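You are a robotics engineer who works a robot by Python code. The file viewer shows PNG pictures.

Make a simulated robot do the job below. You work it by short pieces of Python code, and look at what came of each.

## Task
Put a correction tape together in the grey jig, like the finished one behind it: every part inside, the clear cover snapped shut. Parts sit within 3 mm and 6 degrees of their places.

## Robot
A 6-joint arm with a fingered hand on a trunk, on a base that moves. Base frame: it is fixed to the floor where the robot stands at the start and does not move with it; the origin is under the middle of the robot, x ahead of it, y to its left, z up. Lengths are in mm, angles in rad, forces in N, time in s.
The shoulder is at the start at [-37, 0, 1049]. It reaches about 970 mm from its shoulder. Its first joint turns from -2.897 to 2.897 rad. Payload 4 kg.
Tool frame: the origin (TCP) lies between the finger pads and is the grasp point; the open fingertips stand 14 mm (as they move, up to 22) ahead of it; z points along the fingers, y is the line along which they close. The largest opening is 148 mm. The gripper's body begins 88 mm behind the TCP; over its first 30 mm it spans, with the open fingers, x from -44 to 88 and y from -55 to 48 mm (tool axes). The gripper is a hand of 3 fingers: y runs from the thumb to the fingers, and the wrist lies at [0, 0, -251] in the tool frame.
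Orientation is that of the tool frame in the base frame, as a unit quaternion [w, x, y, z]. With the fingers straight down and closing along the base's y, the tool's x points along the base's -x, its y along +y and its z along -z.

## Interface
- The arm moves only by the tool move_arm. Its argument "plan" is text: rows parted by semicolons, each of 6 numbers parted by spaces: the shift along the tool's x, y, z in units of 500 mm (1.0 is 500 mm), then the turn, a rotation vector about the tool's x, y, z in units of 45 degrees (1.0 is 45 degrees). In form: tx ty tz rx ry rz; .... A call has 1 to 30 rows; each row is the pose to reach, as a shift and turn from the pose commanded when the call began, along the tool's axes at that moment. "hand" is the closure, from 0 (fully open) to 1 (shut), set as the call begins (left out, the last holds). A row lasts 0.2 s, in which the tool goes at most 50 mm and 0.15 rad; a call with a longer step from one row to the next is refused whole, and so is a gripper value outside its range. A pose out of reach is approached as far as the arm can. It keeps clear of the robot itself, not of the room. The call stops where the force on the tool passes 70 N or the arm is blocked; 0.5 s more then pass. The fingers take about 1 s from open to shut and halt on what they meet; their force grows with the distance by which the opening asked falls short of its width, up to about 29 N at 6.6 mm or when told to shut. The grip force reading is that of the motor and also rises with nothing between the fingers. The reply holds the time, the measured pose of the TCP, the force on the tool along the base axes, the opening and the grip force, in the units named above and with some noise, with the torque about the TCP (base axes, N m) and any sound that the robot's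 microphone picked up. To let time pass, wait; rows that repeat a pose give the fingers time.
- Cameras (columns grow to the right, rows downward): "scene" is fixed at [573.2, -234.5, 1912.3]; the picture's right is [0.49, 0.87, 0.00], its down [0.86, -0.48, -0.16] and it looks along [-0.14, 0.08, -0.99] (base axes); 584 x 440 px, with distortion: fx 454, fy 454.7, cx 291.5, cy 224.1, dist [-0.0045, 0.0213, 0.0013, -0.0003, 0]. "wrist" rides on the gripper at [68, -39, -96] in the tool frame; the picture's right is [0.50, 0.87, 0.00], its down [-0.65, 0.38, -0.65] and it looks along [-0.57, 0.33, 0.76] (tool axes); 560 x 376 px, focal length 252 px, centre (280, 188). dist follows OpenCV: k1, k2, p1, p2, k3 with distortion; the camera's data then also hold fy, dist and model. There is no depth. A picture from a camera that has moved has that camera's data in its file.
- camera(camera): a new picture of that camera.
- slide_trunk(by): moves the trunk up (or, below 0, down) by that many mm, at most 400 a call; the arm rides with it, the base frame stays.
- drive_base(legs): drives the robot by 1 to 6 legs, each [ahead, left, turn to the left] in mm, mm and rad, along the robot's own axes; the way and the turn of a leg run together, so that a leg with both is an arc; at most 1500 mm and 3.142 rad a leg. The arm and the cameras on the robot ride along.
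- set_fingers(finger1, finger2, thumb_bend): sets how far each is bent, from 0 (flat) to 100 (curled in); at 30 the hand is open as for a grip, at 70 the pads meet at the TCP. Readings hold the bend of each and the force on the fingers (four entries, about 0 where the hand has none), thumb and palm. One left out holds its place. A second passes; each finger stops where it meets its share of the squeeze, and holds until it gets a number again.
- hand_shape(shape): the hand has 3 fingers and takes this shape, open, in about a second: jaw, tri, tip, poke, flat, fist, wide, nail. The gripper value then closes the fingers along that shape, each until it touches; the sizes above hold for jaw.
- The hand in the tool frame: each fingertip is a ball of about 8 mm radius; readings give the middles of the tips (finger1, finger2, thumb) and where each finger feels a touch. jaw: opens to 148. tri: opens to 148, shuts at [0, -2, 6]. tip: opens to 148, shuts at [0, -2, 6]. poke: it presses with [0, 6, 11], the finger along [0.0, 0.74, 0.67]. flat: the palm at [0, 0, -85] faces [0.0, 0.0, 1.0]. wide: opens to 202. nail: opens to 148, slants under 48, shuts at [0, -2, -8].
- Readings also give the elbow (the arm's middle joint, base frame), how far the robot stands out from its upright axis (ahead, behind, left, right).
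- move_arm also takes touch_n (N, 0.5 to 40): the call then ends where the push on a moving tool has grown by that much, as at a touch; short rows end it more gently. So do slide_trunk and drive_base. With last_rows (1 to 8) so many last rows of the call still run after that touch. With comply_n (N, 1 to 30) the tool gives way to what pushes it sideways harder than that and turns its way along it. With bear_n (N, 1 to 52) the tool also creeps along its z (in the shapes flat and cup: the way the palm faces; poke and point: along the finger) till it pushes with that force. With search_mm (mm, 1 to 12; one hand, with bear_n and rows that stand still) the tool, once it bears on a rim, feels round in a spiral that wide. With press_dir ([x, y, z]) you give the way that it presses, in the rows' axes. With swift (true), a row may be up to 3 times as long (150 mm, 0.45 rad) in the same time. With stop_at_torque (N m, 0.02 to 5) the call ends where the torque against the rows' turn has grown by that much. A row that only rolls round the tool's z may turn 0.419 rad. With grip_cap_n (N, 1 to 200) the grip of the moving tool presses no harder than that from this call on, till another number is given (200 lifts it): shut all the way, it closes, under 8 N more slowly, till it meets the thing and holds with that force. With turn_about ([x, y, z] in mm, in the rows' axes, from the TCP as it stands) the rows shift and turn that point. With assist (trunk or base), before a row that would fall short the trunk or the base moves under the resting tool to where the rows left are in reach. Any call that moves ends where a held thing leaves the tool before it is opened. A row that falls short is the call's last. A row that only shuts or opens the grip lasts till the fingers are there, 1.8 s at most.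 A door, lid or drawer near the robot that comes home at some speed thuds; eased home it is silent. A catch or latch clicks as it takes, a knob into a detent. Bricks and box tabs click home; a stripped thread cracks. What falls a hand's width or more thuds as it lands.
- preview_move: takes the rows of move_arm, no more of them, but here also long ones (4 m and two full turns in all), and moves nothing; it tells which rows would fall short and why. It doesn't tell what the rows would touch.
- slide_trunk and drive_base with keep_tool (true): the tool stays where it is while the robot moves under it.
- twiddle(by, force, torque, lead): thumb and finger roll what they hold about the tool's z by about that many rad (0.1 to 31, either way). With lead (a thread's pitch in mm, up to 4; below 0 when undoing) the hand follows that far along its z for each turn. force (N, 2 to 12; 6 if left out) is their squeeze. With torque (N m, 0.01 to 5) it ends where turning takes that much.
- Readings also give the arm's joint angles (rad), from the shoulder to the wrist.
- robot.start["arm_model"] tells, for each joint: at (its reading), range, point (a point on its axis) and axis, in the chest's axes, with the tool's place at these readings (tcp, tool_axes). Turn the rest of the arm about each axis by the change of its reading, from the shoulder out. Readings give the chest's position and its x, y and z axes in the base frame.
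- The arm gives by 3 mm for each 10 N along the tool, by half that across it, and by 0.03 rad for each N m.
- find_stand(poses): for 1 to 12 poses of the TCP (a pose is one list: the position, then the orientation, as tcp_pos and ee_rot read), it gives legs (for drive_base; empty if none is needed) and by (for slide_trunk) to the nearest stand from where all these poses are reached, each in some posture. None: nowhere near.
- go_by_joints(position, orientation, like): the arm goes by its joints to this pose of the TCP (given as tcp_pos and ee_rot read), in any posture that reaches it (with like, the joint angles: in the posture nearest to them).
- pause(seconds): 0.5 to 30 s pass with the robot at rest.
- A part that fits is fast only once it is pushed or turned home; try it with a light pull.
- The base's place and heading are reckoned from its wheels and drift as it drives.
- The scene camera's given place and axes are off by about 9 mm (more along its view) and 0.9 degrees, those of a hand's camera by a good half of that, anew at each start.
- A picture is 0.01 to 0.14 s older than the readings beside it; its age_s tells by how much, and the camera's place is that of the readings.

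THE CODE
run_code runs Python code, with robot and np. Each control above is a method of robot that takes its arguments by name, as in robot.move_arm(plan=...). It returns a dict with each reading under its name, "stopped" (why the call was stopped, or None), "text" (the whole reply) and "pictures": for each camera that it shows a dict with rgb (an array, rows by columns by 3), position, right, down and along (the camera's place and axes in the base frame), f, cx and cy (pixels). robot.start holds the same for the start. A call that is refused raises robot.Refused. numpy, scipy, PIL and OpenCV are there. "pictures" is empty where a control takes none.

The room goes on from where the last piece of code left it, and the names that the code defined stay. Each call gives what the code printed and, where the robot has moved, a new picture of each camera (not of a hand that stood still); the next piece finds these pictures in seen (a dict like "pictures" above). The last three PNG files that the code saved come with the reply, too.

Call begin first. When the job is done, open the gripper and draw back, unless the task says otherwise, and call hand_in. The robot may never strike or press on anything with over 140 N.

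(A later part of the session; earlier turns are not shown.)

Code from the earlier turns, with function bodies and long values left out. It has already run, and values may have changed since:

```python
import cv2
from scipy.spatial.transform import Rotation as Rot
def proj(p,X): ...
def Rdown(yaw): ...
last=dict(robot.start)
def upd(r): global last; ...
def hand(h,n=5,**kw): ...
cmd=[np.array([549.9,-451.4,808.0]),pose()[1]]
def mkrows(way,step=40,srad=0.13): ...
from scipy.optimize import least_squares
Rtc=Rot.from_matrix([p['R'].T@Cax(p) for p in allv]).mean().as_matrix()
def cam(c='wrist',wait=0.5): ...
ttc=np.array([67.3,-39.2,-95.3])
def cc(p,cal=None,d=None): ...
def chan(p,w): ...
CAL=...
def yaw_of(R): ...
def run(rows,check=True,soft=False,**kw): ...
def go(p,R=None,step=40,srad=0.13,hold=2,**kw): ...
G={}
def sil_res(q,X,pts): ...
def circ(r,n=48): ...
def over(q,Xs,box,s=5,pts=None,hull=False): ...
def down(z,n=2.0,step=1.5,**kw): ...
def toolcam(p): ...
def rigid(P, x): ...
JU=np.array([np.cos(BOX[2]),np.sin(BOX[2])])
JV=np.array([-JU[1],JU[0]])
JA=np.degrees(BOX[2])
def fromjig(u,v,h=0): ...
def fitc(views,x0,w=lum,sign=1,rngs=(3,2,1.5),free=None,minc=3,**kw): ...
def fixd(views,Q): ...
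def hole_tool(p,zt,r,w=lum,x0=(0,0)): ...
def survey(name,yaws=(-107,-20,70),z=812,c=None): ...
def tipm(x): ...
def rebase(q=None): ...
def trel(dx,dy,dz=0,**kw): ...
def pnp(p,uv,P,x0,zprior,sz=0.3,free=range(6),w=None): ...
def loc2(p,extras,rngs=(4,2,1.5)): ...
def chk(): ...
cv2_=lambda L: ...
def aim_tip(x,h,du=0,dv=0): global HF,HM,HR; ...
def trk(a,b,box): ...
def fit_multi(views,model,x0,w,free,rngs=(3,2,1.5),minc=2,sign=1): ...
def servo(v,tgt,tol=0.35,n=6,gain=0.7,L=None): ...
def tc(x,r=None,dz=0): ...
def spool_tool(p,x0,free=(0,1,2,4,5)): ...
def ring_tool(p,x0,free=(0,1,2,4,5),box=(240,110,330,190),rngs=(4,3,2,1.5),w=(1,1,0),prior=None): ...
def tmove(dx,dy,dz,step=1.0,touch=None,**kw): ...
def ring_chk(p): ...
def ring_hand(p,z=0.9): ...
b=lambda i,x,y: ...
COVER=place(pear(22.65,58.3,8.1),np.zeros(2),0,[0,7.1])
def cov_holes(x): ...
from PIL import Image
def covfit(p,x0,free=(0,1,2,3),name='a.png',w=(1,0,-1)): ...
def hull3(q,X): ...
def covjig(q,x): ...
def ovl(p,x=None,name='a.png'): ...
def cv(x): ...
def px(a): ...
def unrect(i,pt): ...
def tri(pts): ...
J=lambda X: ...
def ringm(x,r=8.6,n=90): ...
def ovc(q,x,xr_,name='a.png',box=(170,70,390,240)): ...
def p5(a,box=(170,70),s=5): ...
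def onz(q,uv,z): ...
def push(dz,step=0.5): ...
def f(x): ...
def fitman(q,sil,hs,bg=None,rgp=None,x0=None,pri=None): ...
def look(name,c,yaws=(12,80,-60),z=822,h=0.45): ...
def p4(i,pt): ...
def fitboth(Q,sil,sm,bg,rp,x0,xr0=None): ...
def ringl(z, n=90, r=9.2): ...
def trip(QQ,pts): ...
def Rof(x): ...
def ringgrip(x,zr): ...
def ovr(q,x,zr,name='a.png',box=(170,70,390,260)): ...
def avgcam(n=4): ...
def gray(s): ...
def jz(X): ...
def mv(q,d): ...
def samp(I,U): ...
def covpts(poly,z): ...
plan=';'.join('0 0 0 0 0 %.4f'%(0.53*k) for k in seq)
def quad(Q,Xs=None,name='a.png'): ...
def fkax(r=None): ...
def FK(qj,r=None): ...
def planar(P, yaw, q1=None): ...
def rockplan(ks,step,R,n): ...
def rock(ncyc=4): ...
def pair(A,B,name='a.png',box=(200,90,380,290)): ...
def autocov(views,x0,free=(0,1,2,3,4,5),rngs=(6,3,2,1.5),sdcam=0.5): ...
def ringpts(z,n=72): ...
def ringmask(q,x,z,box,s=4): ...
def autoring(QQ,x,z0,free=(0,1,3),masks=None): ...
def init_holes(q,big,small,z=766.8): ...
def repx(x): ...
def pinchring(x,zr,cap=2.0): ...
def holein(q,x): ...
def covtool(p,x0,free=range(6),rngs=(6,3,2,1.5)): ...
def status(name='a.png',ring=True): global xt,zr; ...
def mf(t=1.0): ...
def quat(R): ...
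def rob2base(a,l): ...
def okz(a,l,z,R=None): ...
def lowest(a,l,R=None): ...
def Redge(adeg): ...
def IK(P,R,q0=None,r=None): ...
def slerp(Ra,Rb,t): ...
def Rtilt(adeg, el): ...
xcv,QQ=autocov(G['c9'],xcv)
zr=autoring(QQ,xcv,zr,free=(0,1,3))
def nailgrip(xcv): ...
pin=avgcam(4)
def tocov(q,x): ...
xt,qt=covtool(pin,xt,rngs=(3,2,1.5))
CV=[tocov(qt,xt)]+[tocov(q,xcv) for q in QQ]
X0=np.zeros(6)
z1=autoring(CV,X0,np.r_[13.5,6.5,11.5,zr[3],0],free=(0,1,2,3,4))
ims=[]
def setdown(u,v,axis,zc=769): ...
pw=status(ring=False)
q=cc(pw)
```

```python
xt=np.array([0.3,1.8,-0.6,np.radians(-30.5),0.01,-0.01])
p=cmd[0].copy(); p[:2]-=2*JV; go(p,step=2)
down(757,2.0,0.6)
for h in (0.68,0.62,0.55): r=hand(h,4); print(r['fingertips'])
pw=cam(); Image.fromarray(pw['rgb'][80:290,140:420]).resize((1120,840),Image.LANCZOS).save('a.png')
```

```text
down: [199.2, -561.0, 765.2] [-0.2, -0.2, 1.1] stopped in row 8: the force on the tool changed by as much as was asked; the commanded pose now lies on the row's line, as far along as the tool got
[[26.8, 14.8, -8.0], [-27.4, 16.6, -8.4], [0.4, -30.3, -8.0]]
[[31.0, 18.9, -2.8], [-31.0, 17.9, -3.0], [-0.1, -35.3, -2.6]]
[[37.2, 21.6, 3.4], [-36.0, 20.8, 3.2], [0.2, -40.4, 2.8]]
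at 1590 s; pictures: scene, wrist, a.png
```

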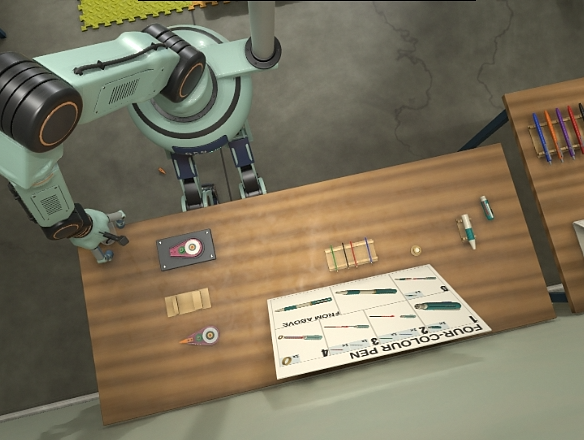

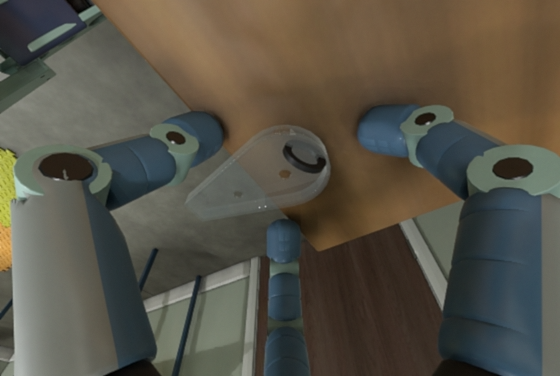

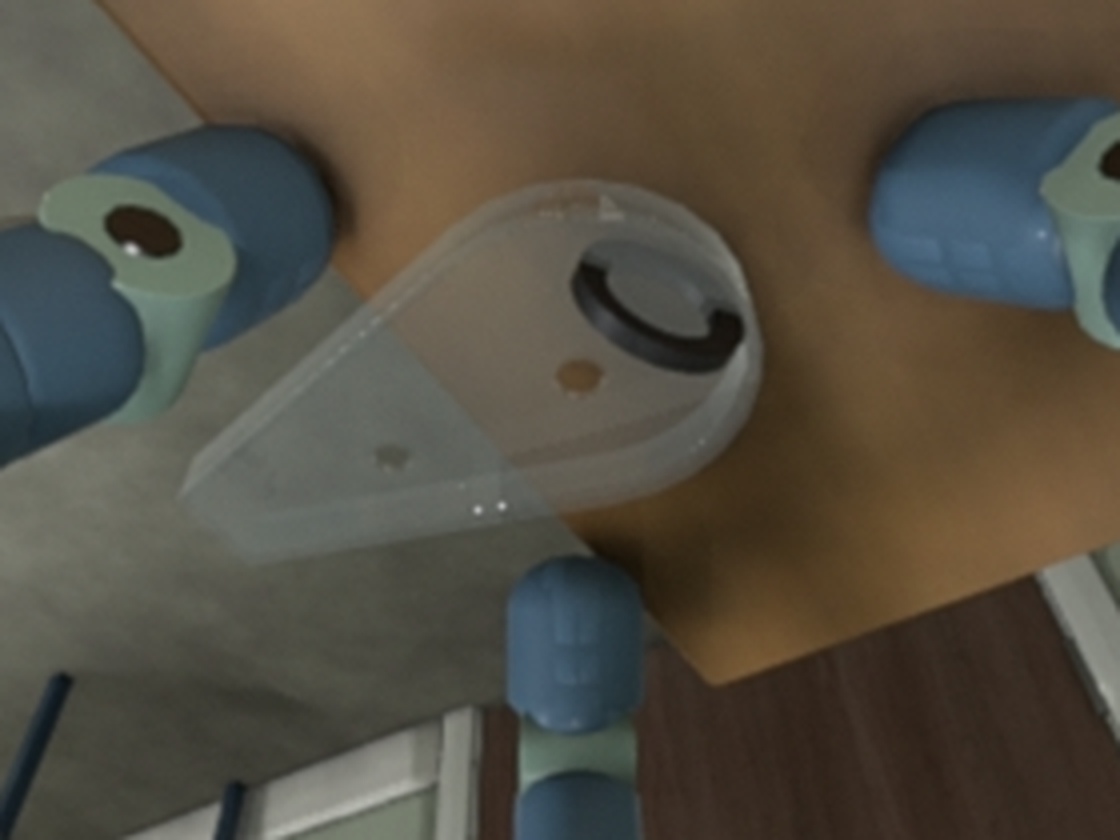

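```python
p=cmd[0].copy(); p[2]=815; go(p,step=10)
upd(robot.hand_shape(shape='tip'))
c=fromjig(-205,85)
V=look('e1',c[:2],yaws=(-40,-80,-137),z=815)
x0=np.r_[fromjig(-205.5,80)[:2],760.3,np.radians(JA-93),0,0]
ims=[]
for q in V:
    cpx=proj(q,rigid(np.array([[-15,0,5.]]),x0))[0].astype(int)
    ims.append(over(q,cov_holes(x0)+[rigid(COVER[:50],x0),rigid(COVER[50:],x0),np.array([np.r_[fromjig(u,100.5)[:2],760.2] for u in (-240,-170)])],(cpx[0]-80,cpx[1]-60,cpx[0]+80,cpx[1]+60),4))
Image.fromarray(np.hstack(ims)).save('a.png')
```

```text
at 1602 s; pictures: scene, wrist, a.png
```

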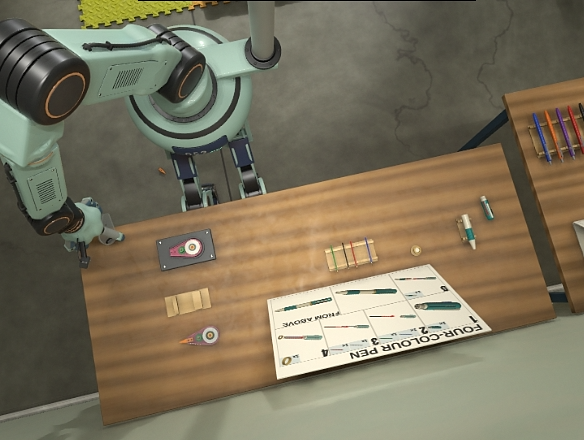

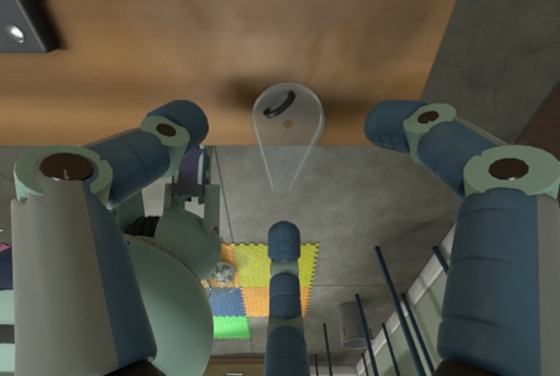

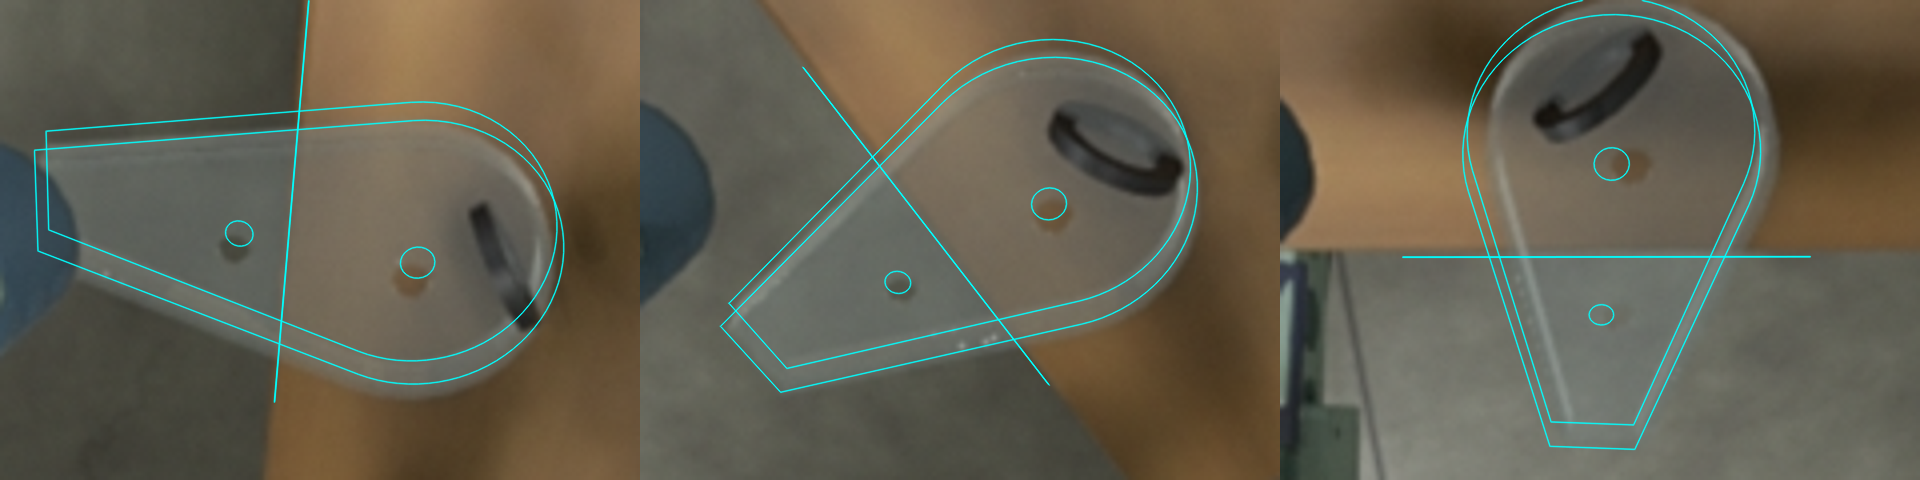

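```python
x0=np.r_[fromjig(-208,80.5)[:2],760.3,np.radians(JA-93.5),0,0]
xcv,QQ=autocov(G['e1'],x0,free=(0,1,2,3),rngs=(3,2,1.5)); print(J(xcv[None,:3]),np.degrees(xcv[3])-JA)
ims=[]
for q in QQ:
    cpx=proj(q,rigid(np.array([[-15,0,5.]]),xcv))[0].astype(int)
    ims.append(over(q,cov_holes(xcv)+[rigid(COVER[:50],xcv),rigid(COVER[50:],xcv),np.array([np.r_[fromjig(u,100)[:2],xcv[2]] for u in (-240,-170)])],(cpx[0]-80,cpx[1]-70,cpx[0]+80,cpx[1]+60),4))
Image.fromarray(np.hstack(ims)).save('a.png')
# centroid of the cover's outline (plate + wall)
o=COVER[:50,:2]; o2=np.roll(o,-1,0); cr=o[:,0]*o2[:,1]-o[:,1]*o2[:,0]; A=cr.sum()/2; cx=((o[:,0]+o2[:,0])*cr).sum()/6/A; L=np.linalg.norm(o2-o,axis=1); L[np.argmin((o[:,0]+o2[:,0]))]=0; wx=((o[:,0]+o2[:,0])/2*L).sum()/L.sum()
print('plate',A,cx,'wall',L.sum()*6,wx)
AZ=JA-90
for el,z,v in [(90,850,90),(70,850,100),(50,850,110),(30,850,125),(15,830,140),(0,820,150)]:
    P=fromjig(-208,v); P[2]=z; go(P,Rtilt(AZ,el)); print(el,last['joint angles'])
```

```text
cov n [[113, 17, 0], [117, 18, 0], [115, 18, 0]] med 0.16
[[-208.2   80.5  760.6]] -94.02643580593327
plate 2639.3996966351338 -14.073159374532477 wall 1148.588948371536 -12.998729150324953
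90 [0.867, 0.253, 0.0, 2.264, 0.276, 0.522, 1.0]
70 [1.096, 0.236, 0.0, 2.443, 1.196, 0.504, -0.084]
50 [1.333, 0.377, 0.0, 2.543, 1.621, 0.843, -0.759]
30 [1.536, 0.653, 0.0, 2.541, 1.628, 1.227, -1.108]
15 [1.627, 0.958, 0.0, 2.44, 1.539, 1.48, -1.307]
0 [1.644, 1.196, 0.0, 2.3, 1.442, 1.712, -1.403]
at 1609 s; pictures: scene, wrist, a.png
```

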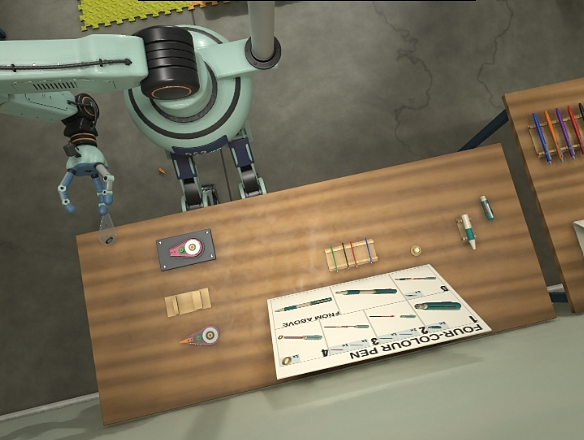

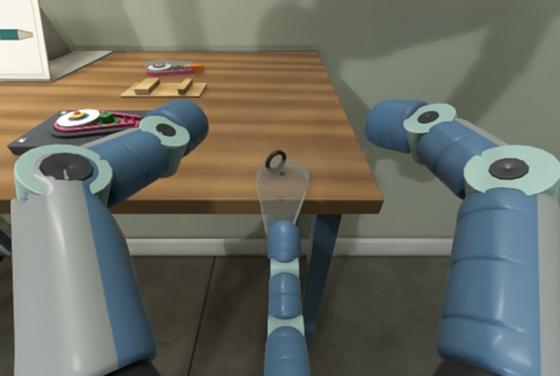

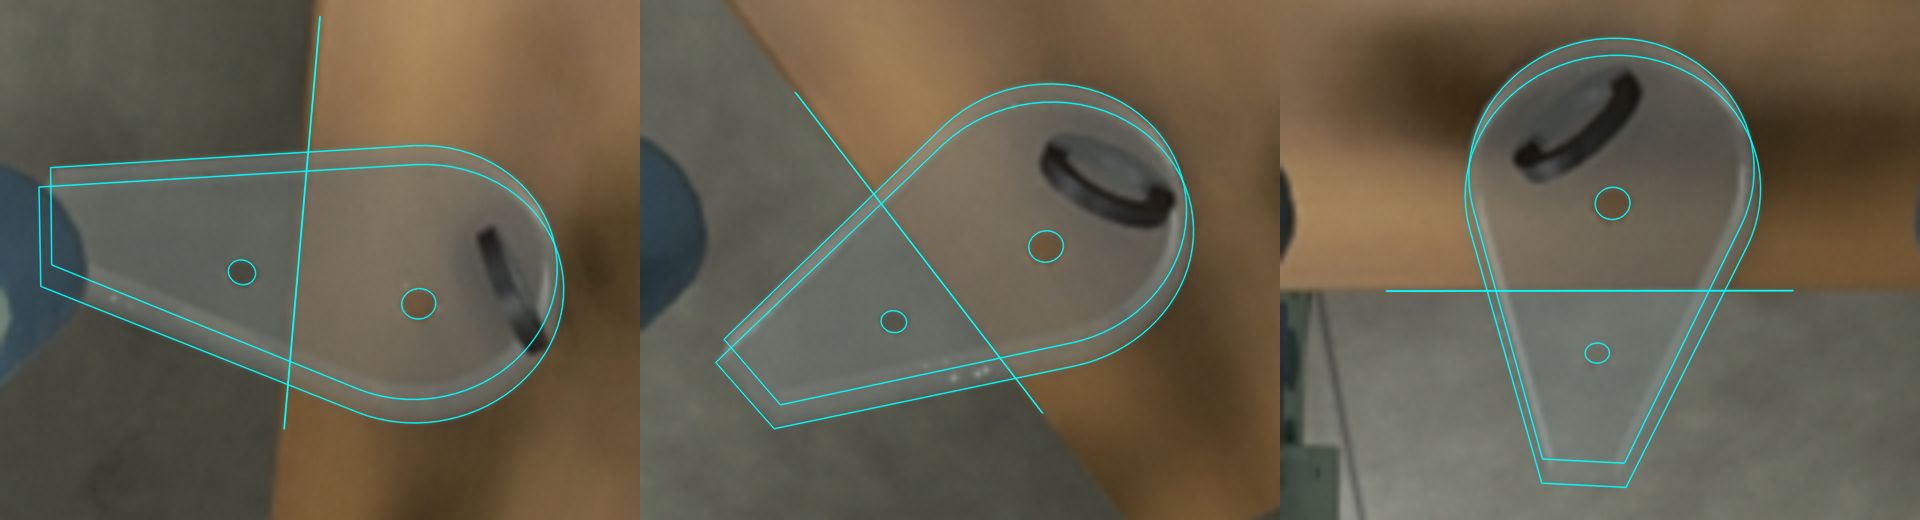

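```python
hand(0.65,6)
def ovcov(q,x,box=(200,110,370,260),s=5,extra=[]):
    return over(q,cov_holes(x)+[rigid(COVER[:50],x),rigid(COVER[50:],x)]+extra,box,s)
ims=[]
for v,z in ((165,790),(165,770.4),(140,770.4)):
    P=fromjig(-207.2,v); P[2]=z; go(P,Redge(AZ),step=10); pw=avgcam(2); q=cc(pw)
    ims.append(ovcov(q,xcv,(215,90,355,240),4,[rigid(ringl(z1,r=8.6),xcv),np.array([np.r_[fromjig(u,100)[:2],xcv[2]] for u in (-240,-170)])])); print(J(q['T'][None]),last['ft_force'])
Image.fromarray(np.hstack(ims)).save('a.png')
```

```text
[[-207.9  165.   789.4]] [-0.1, -0.7, 0.4]
[[-207.6  164.4  769.9]] [0.6, -0.5, -0.4]
[[-209.   139.9  770.1]] [0.1, -0.2, 0.3]
at 1616 s; pictures: scene, wrist, a.png
```

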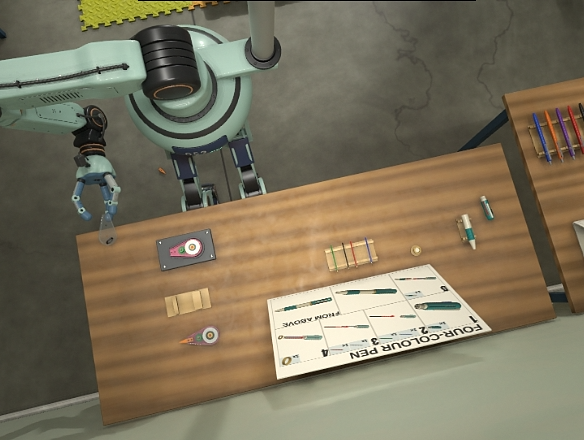

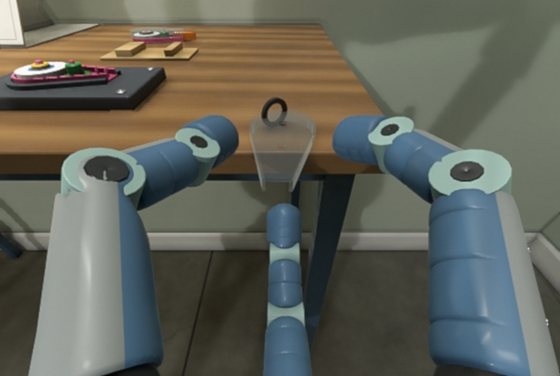

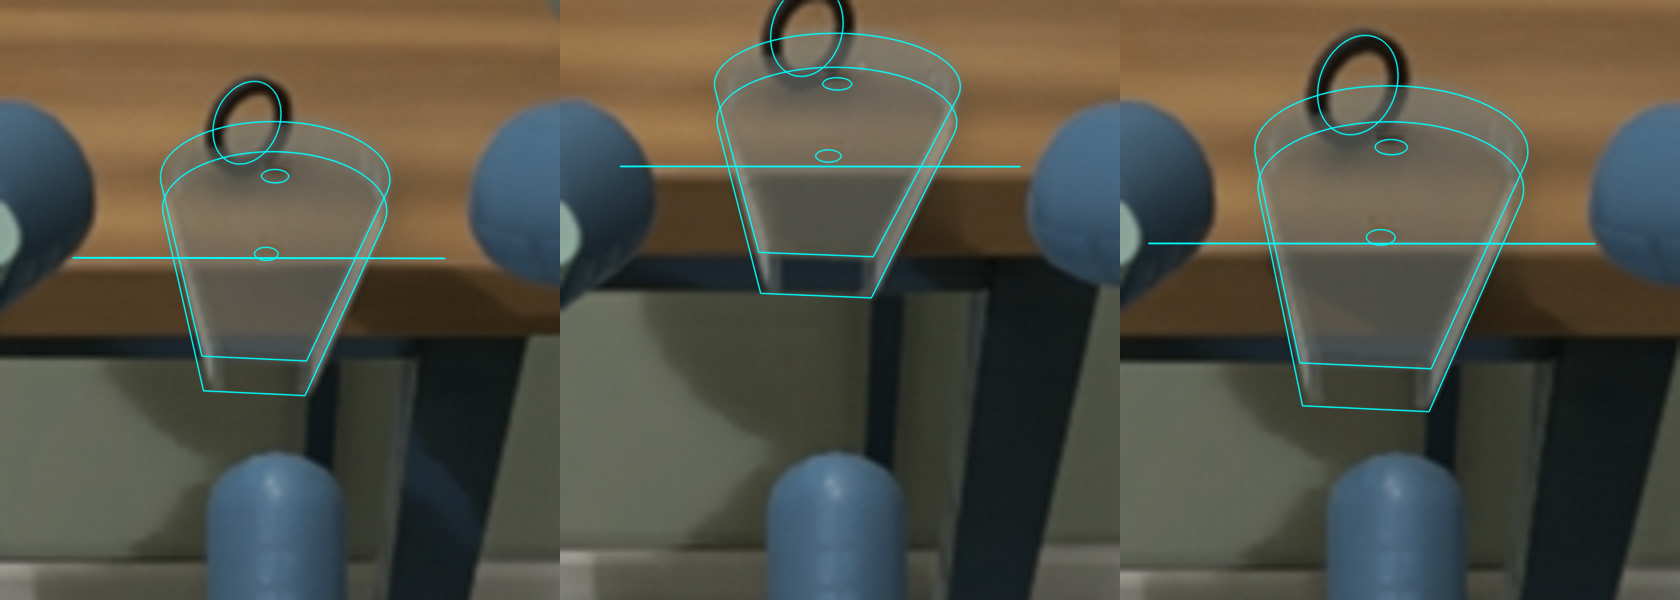

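```python
P=fromjig(-206.6,120.5); P[2]=770.4
r=run(mkrows([(P,Redge(AZ))],1.5)+[mkrows([(P,Redge(AZ))],1.5)[-1]]*2,soft=True,touch_n=3); print(r['stopped'],J(np.array(r['tcp_pos'])[None]))
ims=[]
for h in (0.75,0.82):
    r=hand(h,5,grip_cap_n=4); print(r['fingertips'],r['finger forces'],r['ft_force'])
    pw=avgcam(2); q=cc(pw); ims.append(ovcov(q,xcv,(200,100,370,260),4)); print(J(q['T'][None]))
Image.fromarray(np.hstack(ims)).save('a.png')
```

```text
None [[-207.9  120.1  768.6]]
[[23.1, 13.5, 5.6], [-22.5, 12.9, 6.3], [0.3, -26.0, 5.7]] [0.1, 0.1, 0.0, 0.0, 0.0, 0.1] [-0.2, -0.3, -0.5]
[[-208.4  121.1  768.1]]
[[19.1, 11.3, 6.0], [-19.0, 10.9, 6.2], [1.0, -20.3, 6.3]] [0.0, 0.0, 0.0, 0.0, 0.1, 0.0] [-0.2, -0.1, 0.8]
[[-208.4  121.1  768.1]]
at 1624 s; pictures: scene, wrist, a.png
```

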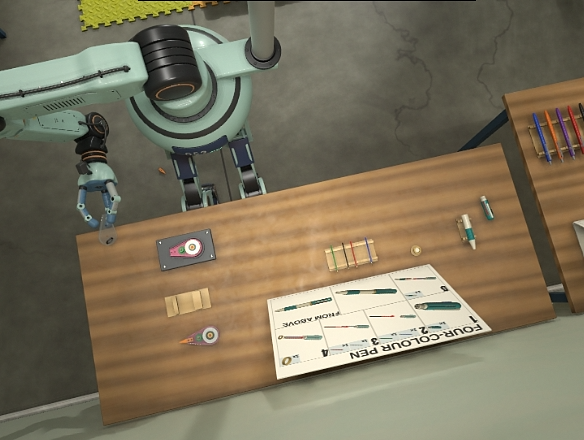

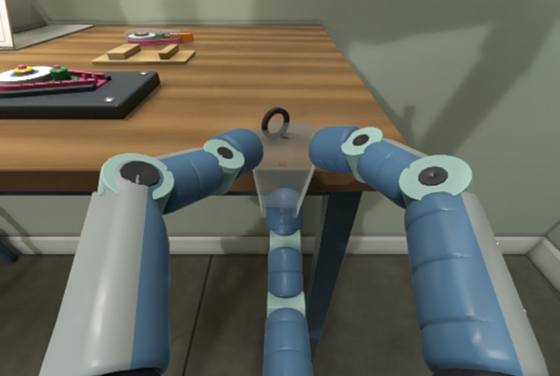

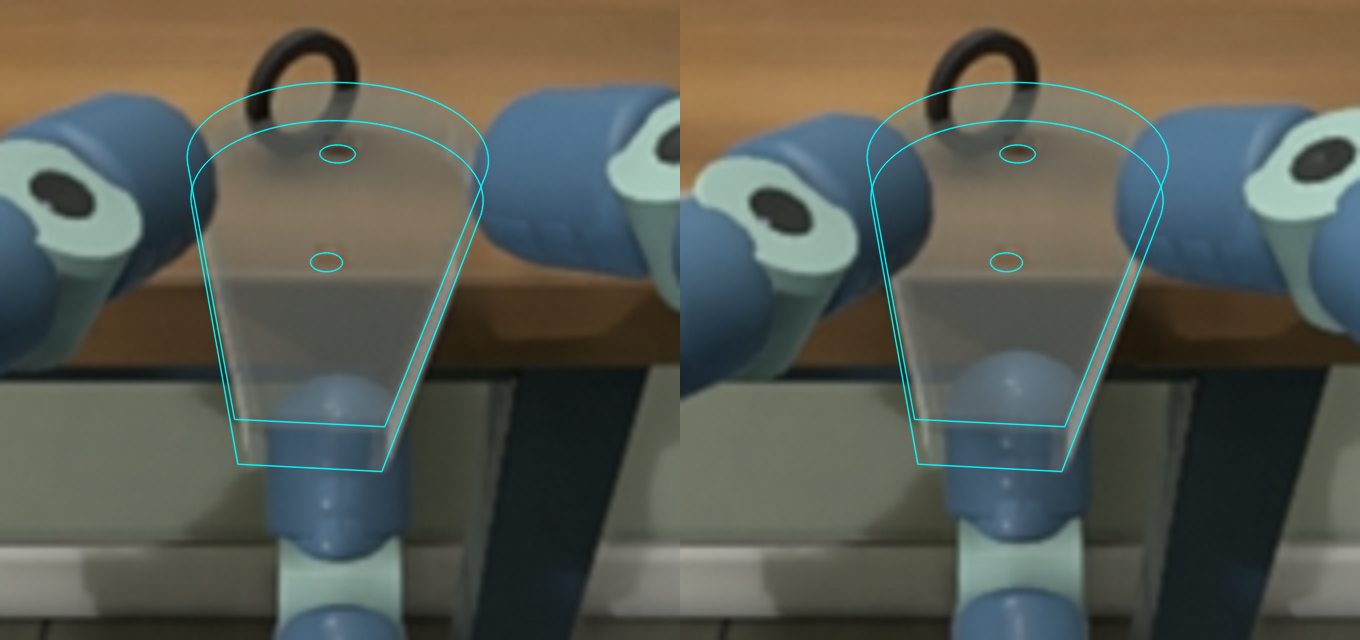

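```python
q=toolcam(pw); Fl=np.array([1,-1,-1.])
def ray(q,uv): return q['along']+(uv[0]-q['cx'])/q['f']*q['right']+(uv[1]-q['cy'])/q['f']*q['down']
for nm,uvs,az,sg in (('f1',[(362,136),(433,176)],30,-1),('th',[(224,153),(141,176)],-90,1)):
    e=np.array([np.cos(np.radians(az)),np.sin(np.radians(az)),0]); s=sg*np.array([-e[1],e[0],0])
    for uv,off in zip(uvs,(9,10.5)):
        o=q['position']*Fl; d=ray(q,uv)*Fl; t=(off-o@s)/(d@s); X=o+t*d; print(nm,'rho %.1f z %.1f'%(X@e,X[2]))
def trim(u,v,z,tol=0.6):
    for i in range(4):
        T=np.mean([J(cc(cam(wait=0.5 if k==0 else 0))['T'][None])[0] for k in range(2)],0); d=np.array([u,v,z])-T; print(T)
        if np.abs(d).max()<tol: break
        go(cmd[0]+np.r_[d[0]*JU+d[1]*JV,d[2]]*0.9,step=2)
trim(-207.2,120.3,769.8)
```

```text
f1 rho 38.7 z -7.0
f1 rho 50.0 z -41.1
th rho 32.9 z -15.0
th rho 51.9 z -42.7
[-208.4  121.1  768.1]
[-207.   120.3  770.7]
[-207.   120.3  770.7]
[-207.8  120.3  769.8]
at 1629 s; pictures: scene, wrist
```

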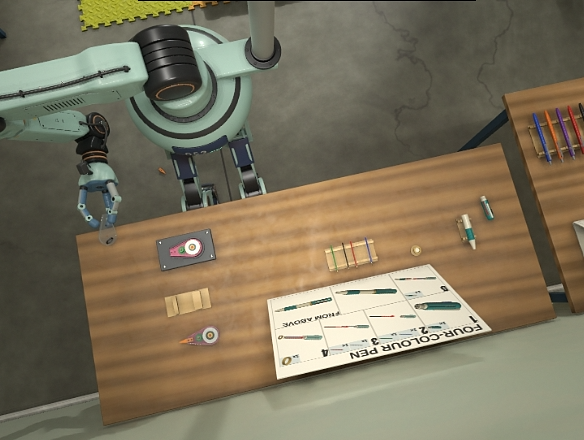

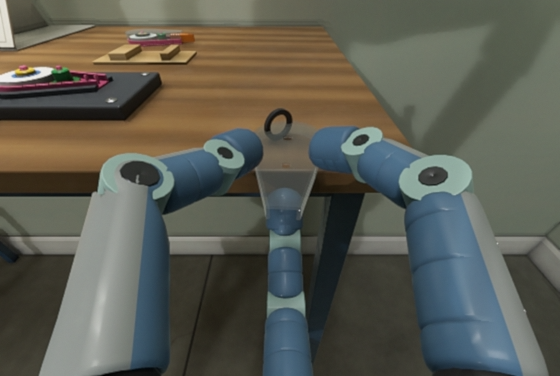

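```python
r=hand(0.88,5,grip_cap_n=5); print(r['fingertips'],r['finger forces'],r['ft_force'])
pa=cam()
r=hand(1.0,10,grip_cap_n=5); print(r['fingertips'],r['finger forces'],r['ft_force'])
pw=avgcam(2); q=cc(pw)
Image.fromarray(np.hstack([ovcov(cc(pa),xcv,(200,90,370,260),4),ovcov(q,xcv,(200,90,370,260),4)])).save('a.png'); print(last['text'])
```

```text
[[15.0, 7.9, 5.9], [-13.7, 7.8, 6.1], [-0.1, -17.2, 4.9]] [0.0, 0.0, 0.1, 0.1, 0.0, 0.0] [0.5, 0.4, 0.4]
[[7.4, 3.3, 4.4], [-8.2, 4.5, 6.2], [0.4, -8.2, 5.6]] [0.0, 5.3, 0.0, 0.0, 5.2, 0.0] [0.5, -0.8, 0.7]
time_s: 1634.3
tcp_pos: [161.9, -547.3, 770.3]
ee_rot: [-0.082, 0.65, -0.282, 0.701]
ft_force: [0.0, 0.5, 0.4]
mean force: [0.17, 0.26, 0.35]
torque: [0.01, -0.02, 0.0]
gripper_width: 1.7
gripper_force: 4.4
shape: tip
bend: [71.0, 69.0, 69.0]
finger forces: [0.0, 5.3, 0.0, 0.0, 5.3, 0.1]
fingertips: [[7.4, 3.3, 4.4], [-8.2, 4.5, 6.2], [0.4, -8.2, 5.6]]
touch: [-, [-3.6, 2.1, 5.9], [-1.9, -3.8, 5.8]]
joint angles: [1.504, 1.326, 0.0, 2.208, 1.564, 1.759, -1.443]
elbow: [-43.8, -585.1, 1097.2]
trunk travel left (down, up): [-201.0, 116.0]
robot x, y, heading: [67.0, -231.0, -0.292]
stands out: [260.0, 309.0, 356.0, 441.0]
chest position: [3.5, -212.6, 1055.9]
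chest axes: [[0.9419, -0.2846, -0.1786], [0.2892, 0.9573, 0.0], [0.171, -0.0516, 0.9839]]
stops so far: 1, the hardest at 78 N
at 1634 s; pictures: scene, wrist, a.png
```

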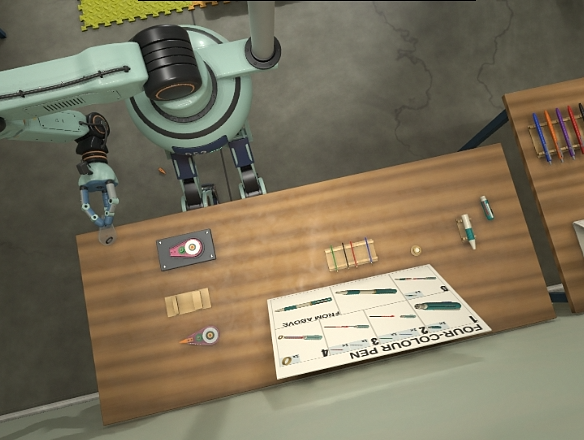

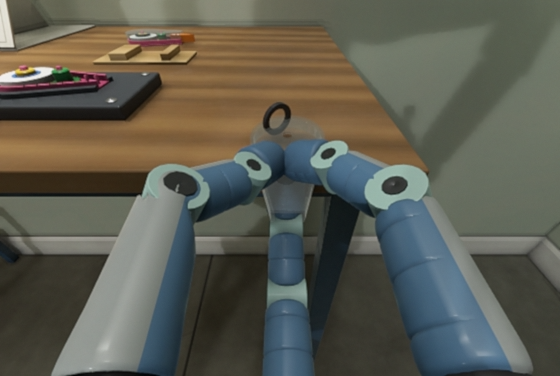

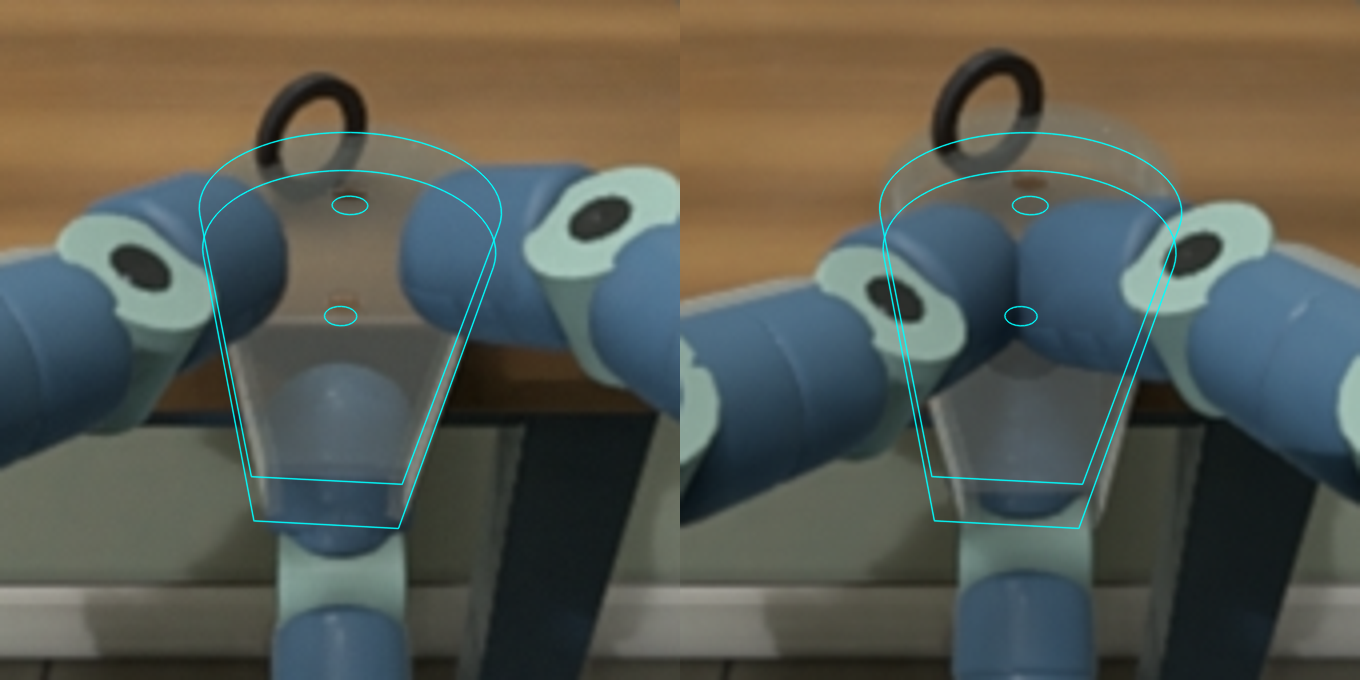

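```python
pa=pw
r=hand(1.0,6,grip_cap_n=8); print(r['fingertips'],r['finger forces'],r['ft_force'],r['bend'])
pb=avgcam(2)
p=cmd[0].copy(); p[2]+=4; r=go(p,step=1); print(r['fingertips'],r['finger forces'],r['ft_force'])
pw=avgcam(2)
def crop(p,box=(200,90,370,260),s=4): return cv2.resize(p['rgb'][box[1]:box[3],box[0]:box[2]],None,fx=s,fy=s,interpolation=cv2.INTER_CUBIC)
Image.fromarray(np.hstack([crop(x) for x in (pa,pb,pw)])).save('a.png')
```

```text
[[6.7, 2.2, 5.2], [-8.2, 4.5, 6.2], [-0.3, -7.6, 4.7]] [0.0, 7.9, 0.0, 0.0, 7.7, 0.0] [0.5, 0.2, 0.5] [71.0, 69.0, 69.0]
[[6.7, 2.2, 5.2], [-8.2, 4.5, 6.2], [-0.3, -7.6, 4.7]] [0.0, 7.9, 0.0, 0.0, 7.4, 0.0] [-0.3, 0.4, -0.4]
at 1638 s; pictures: scene, wrist
```

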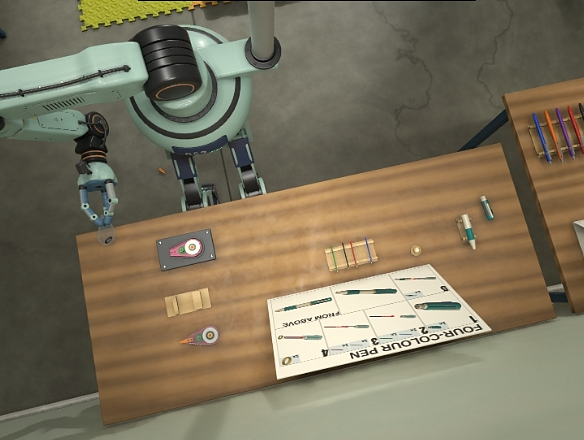

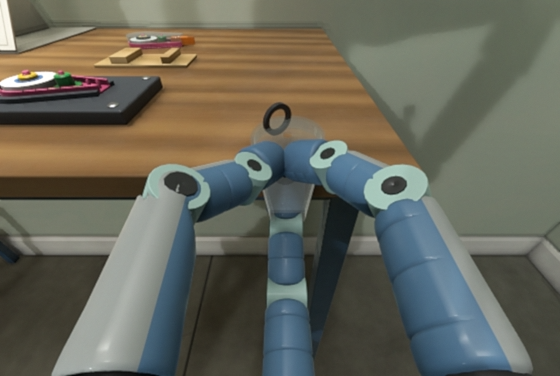

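```python
P=fromjig(-207.2,121); P[2]=800; go(P,step=3)
P=fromjig(-207.2,95); P[2]=815; go(P,Rtilt(AZ,10),step=4,srad=0.05)
pa=avgcam(2)
for el,z,v in [(25,822,60),(45,828,30),(70,832,0),(90,834,-30)]:
    P=fromjig(-200,v); P[2]=z; r=go(P,Rtilt(AZ,el),step=8,srad=0.05); print(el,last['joint angles'],r['finger forces'])
pw=avgcam(3)
Image.fromarray(np.hstack([crop(x,s=5) for x in (pa,pw)])).save('c1.png')
```

```text
25 [1.309, 0.787, 0.0, 2.503, 1.869, 1.354, -1.194] [0.1, 8.0, 0.1, 0.1, 7.8, 0.0]
45 [1.103, 0.485, 0.0, 2.489, 1.922, 0.901, -0.855] [0.1, 7.8, 0.0, 0.0, 0.0, 0.0]
70 [0.833, 0.33, 0.0, 2.281, 1.199, 0.408, 0.164] [0.0, 7.8, 0.0, 0.0, 0.0, 0.0]
90 [0.649, 0.412, 0.0, 1.984, 0.187, 0.609, 1.299] [0.0, 7.7, 0.0, 0.0, 0.1, 0.0]
at 1651 s; pictures: scene, wrist, c1.png
```

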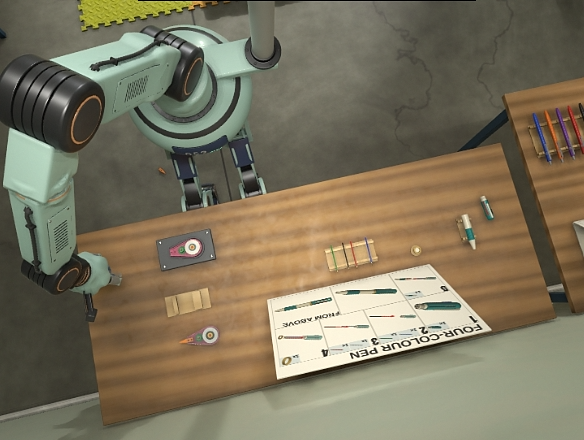

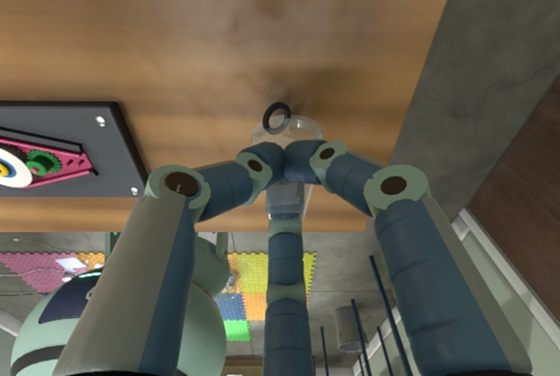

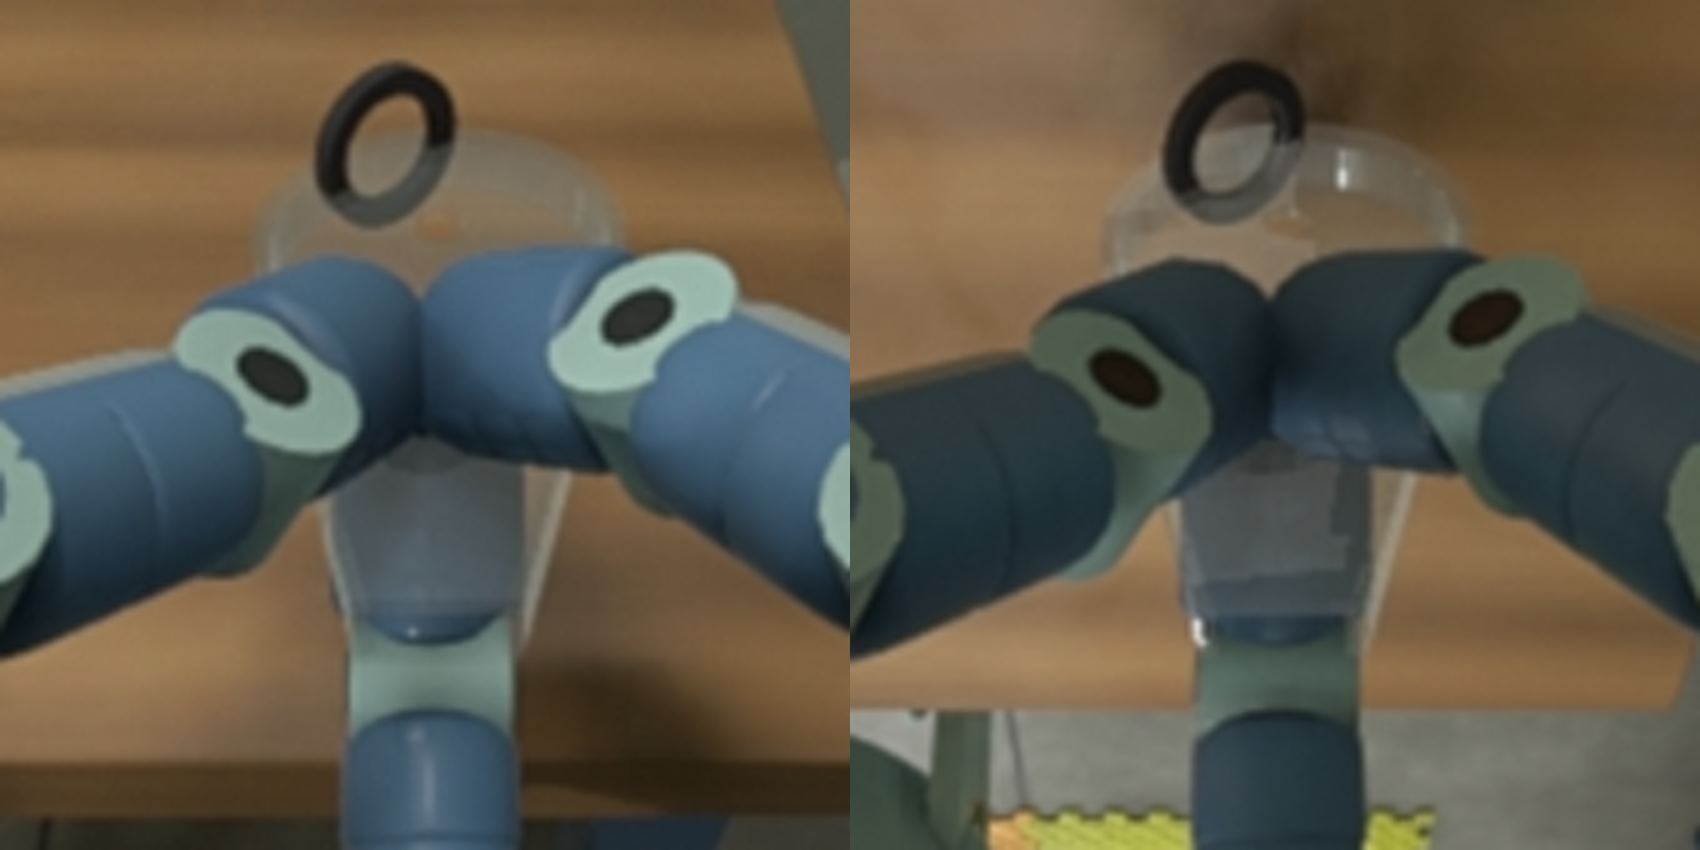

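```python
P=fromjig(-185,-90); P[2]=832; go(P,step=10)
ya=yaw_of(cmd[1])+np.degrees(last['joint angles'][6]); go(P,ya,srad=0.1); print(last['joint angles'],ya); HOME=(P.copy(),ya)
def edgecam(p):
    Fm=Redge(0); C2=Fm@Rtc@Rot.from_rotvec(CAL[3:6]).as_matrix()
    return dict(rgb=p['rgb'],position=Fm@(ttc+CAL[:3]),right=C2[:,0],down=C2[:,1],along=C2[:,2],f=p['f']+CAL[6],cx=p['cx']-.5,cy=p['cy']-.5)
pw=avgcam(4); qe=edgecam(pw)
xe=np.array([40.5,-1.0,-7.0,np.radians(-4),0,np.radians(-2)])
Image.fromarray(np.hstack([crop(pw,(230,90,350,230),7),ovcov(qe,xe,(230,90,350,230),7,[rigid(ringl(z1,r=8.6),xe)])])).save('c2.png'); print(plan)
```

```text
[0.552, 0.48, 0.0, 1.833, 0.15, 0.679, 0.003] -54.7529900385439
0 0 0 0 0 0.5300;0 0 0 0 0 1.0600;0 0 0 0 0 1.5900;0 0 0 0 0 2.1200;0 0 0 0 0 2.6500;0 0 0 0 0 2.1200;0 0 0 0 0 1.5900;0 0 0 0 0 1.0600;0 0 0 0 0 0.5300;0 0 0 0 0 0.0000;0 0 0 0 0 0.5300;0 0 0 0 0 1.0600;0 0 0 0 0 1.5900;0 0 0 0 0 2.1200;0 0 0 0 0 2.6500;0 0 0 0 0 2.1200;0 0 0 0 0 1.5900;0 0 0 0 0 1.0600;0 0 0 0 0 0.5300;0 0 0 0 0 0.0000;0 0 0 0 0 0.5300;0 0 0 0 0 1.0600;0 0 0 0 0 1.5900;0 0 0 0 0 2.1200;0 0 0 0 0 2.6500;0 0 0 0 0 2.1200;0 0 0 0 0 1.5900;0 0 0 0 0 1.0600;0 0 0 0 0 0.5300;0 0 0 0 0 0.0000
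at 1657 s; pictures: scene, wrist, c2.png
```

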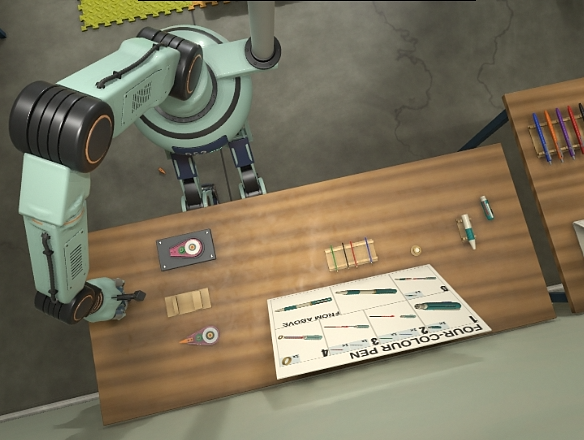

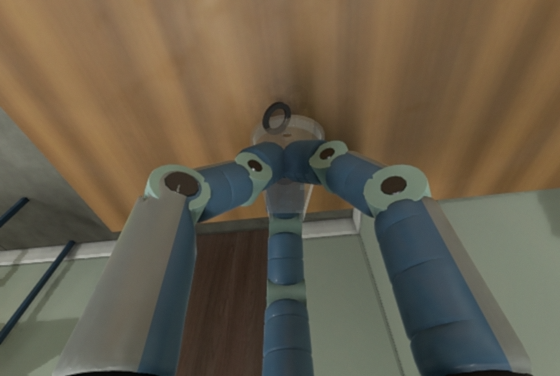

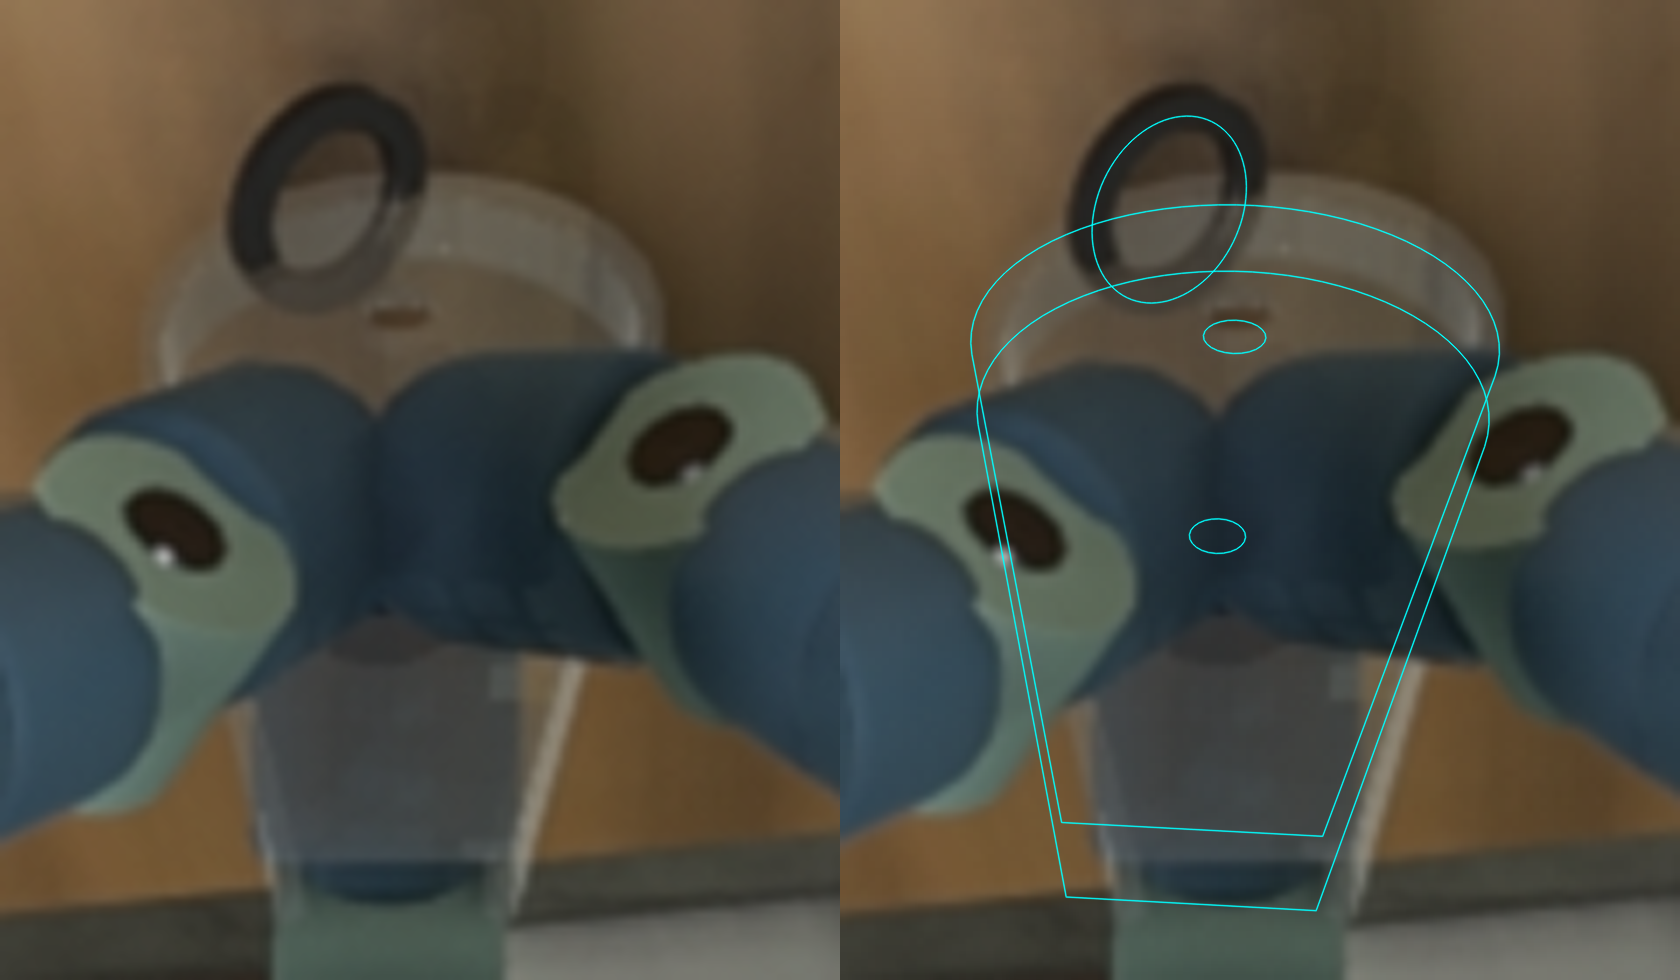

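```python
Z7=lambda pts:np.array(pts,float)/7+[230-0.43,90-0.43]
sil=Z7([(410,172),(520,185),(600,222),(650,280),(665,330),(143,330),(160,270),(200,228),(585,665),(527,880),(228,715),(255,850)])
hole=Z7([(400,318)]); nose=Z7([(300,861),(480,863)]); rimin=Z7([(430,256),(520,272),(590,320),(215,305)])
def linedist(q,A,B,pts):
    a,b=proj(q,np.array([A,B])); n=np.array([b[1]-a[1],a[0]-b[0]]); n/=np.linalg.norm(n); return (pts-a)@n
INR=np.c_[circ(21.2,72),np.zeros(72)]
def f(x):
    N=rigid(np.array([[-58.3,8.1,6.5],[-58.3,-8.1,6.5]]),x)
    pz=rigid(np.array([[-34,0,6.5]]),x)[0,2]
    return np.r_[sil_res(qe,rigid(COVER,x),sil),(proj(qe,rigid(np.array([[0,0,6.5]]),x))-hole).ravel()*2,linedist(qe,N[0],N[1],nose),sil_res(qe,rigid(INR,x),rimin)*0.5,(pz+1.5)/2]
s=least_squares(f,xe,x_scale='jac'); xe=s.x; print(xe[:3].round(2),np.degrees(xe[3:]).round(1),s.fun.round(1))
print('origin in hand',rigid(np.array([[-13.8,0,5.5],[-34,0,6.5]]),xe).round(1))
Image.fromarray(ovcov(qe,xe,(230,90,350,230),7,[rigid(ringl(z1,r=8.6),xe)])).save('c3.png')
```

```text
[42.11 -1.79 -5.95] [-1.9 -1.3 -6.6] [-0.   0.5  0.4 -0.3 -0.1 -0.7 -0.3  0.  -0.2 -0.1 -0.7  0.3  0.3  0.3 -0.2 -0.2 -0.7 -0.5 -1.  -0.2 -1. ]
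origin in hand [[27.8 -1.2 -2.1]
 [ 7.6 -0.6 -3.4]]
at 1657 s; pictures: c3.png
```

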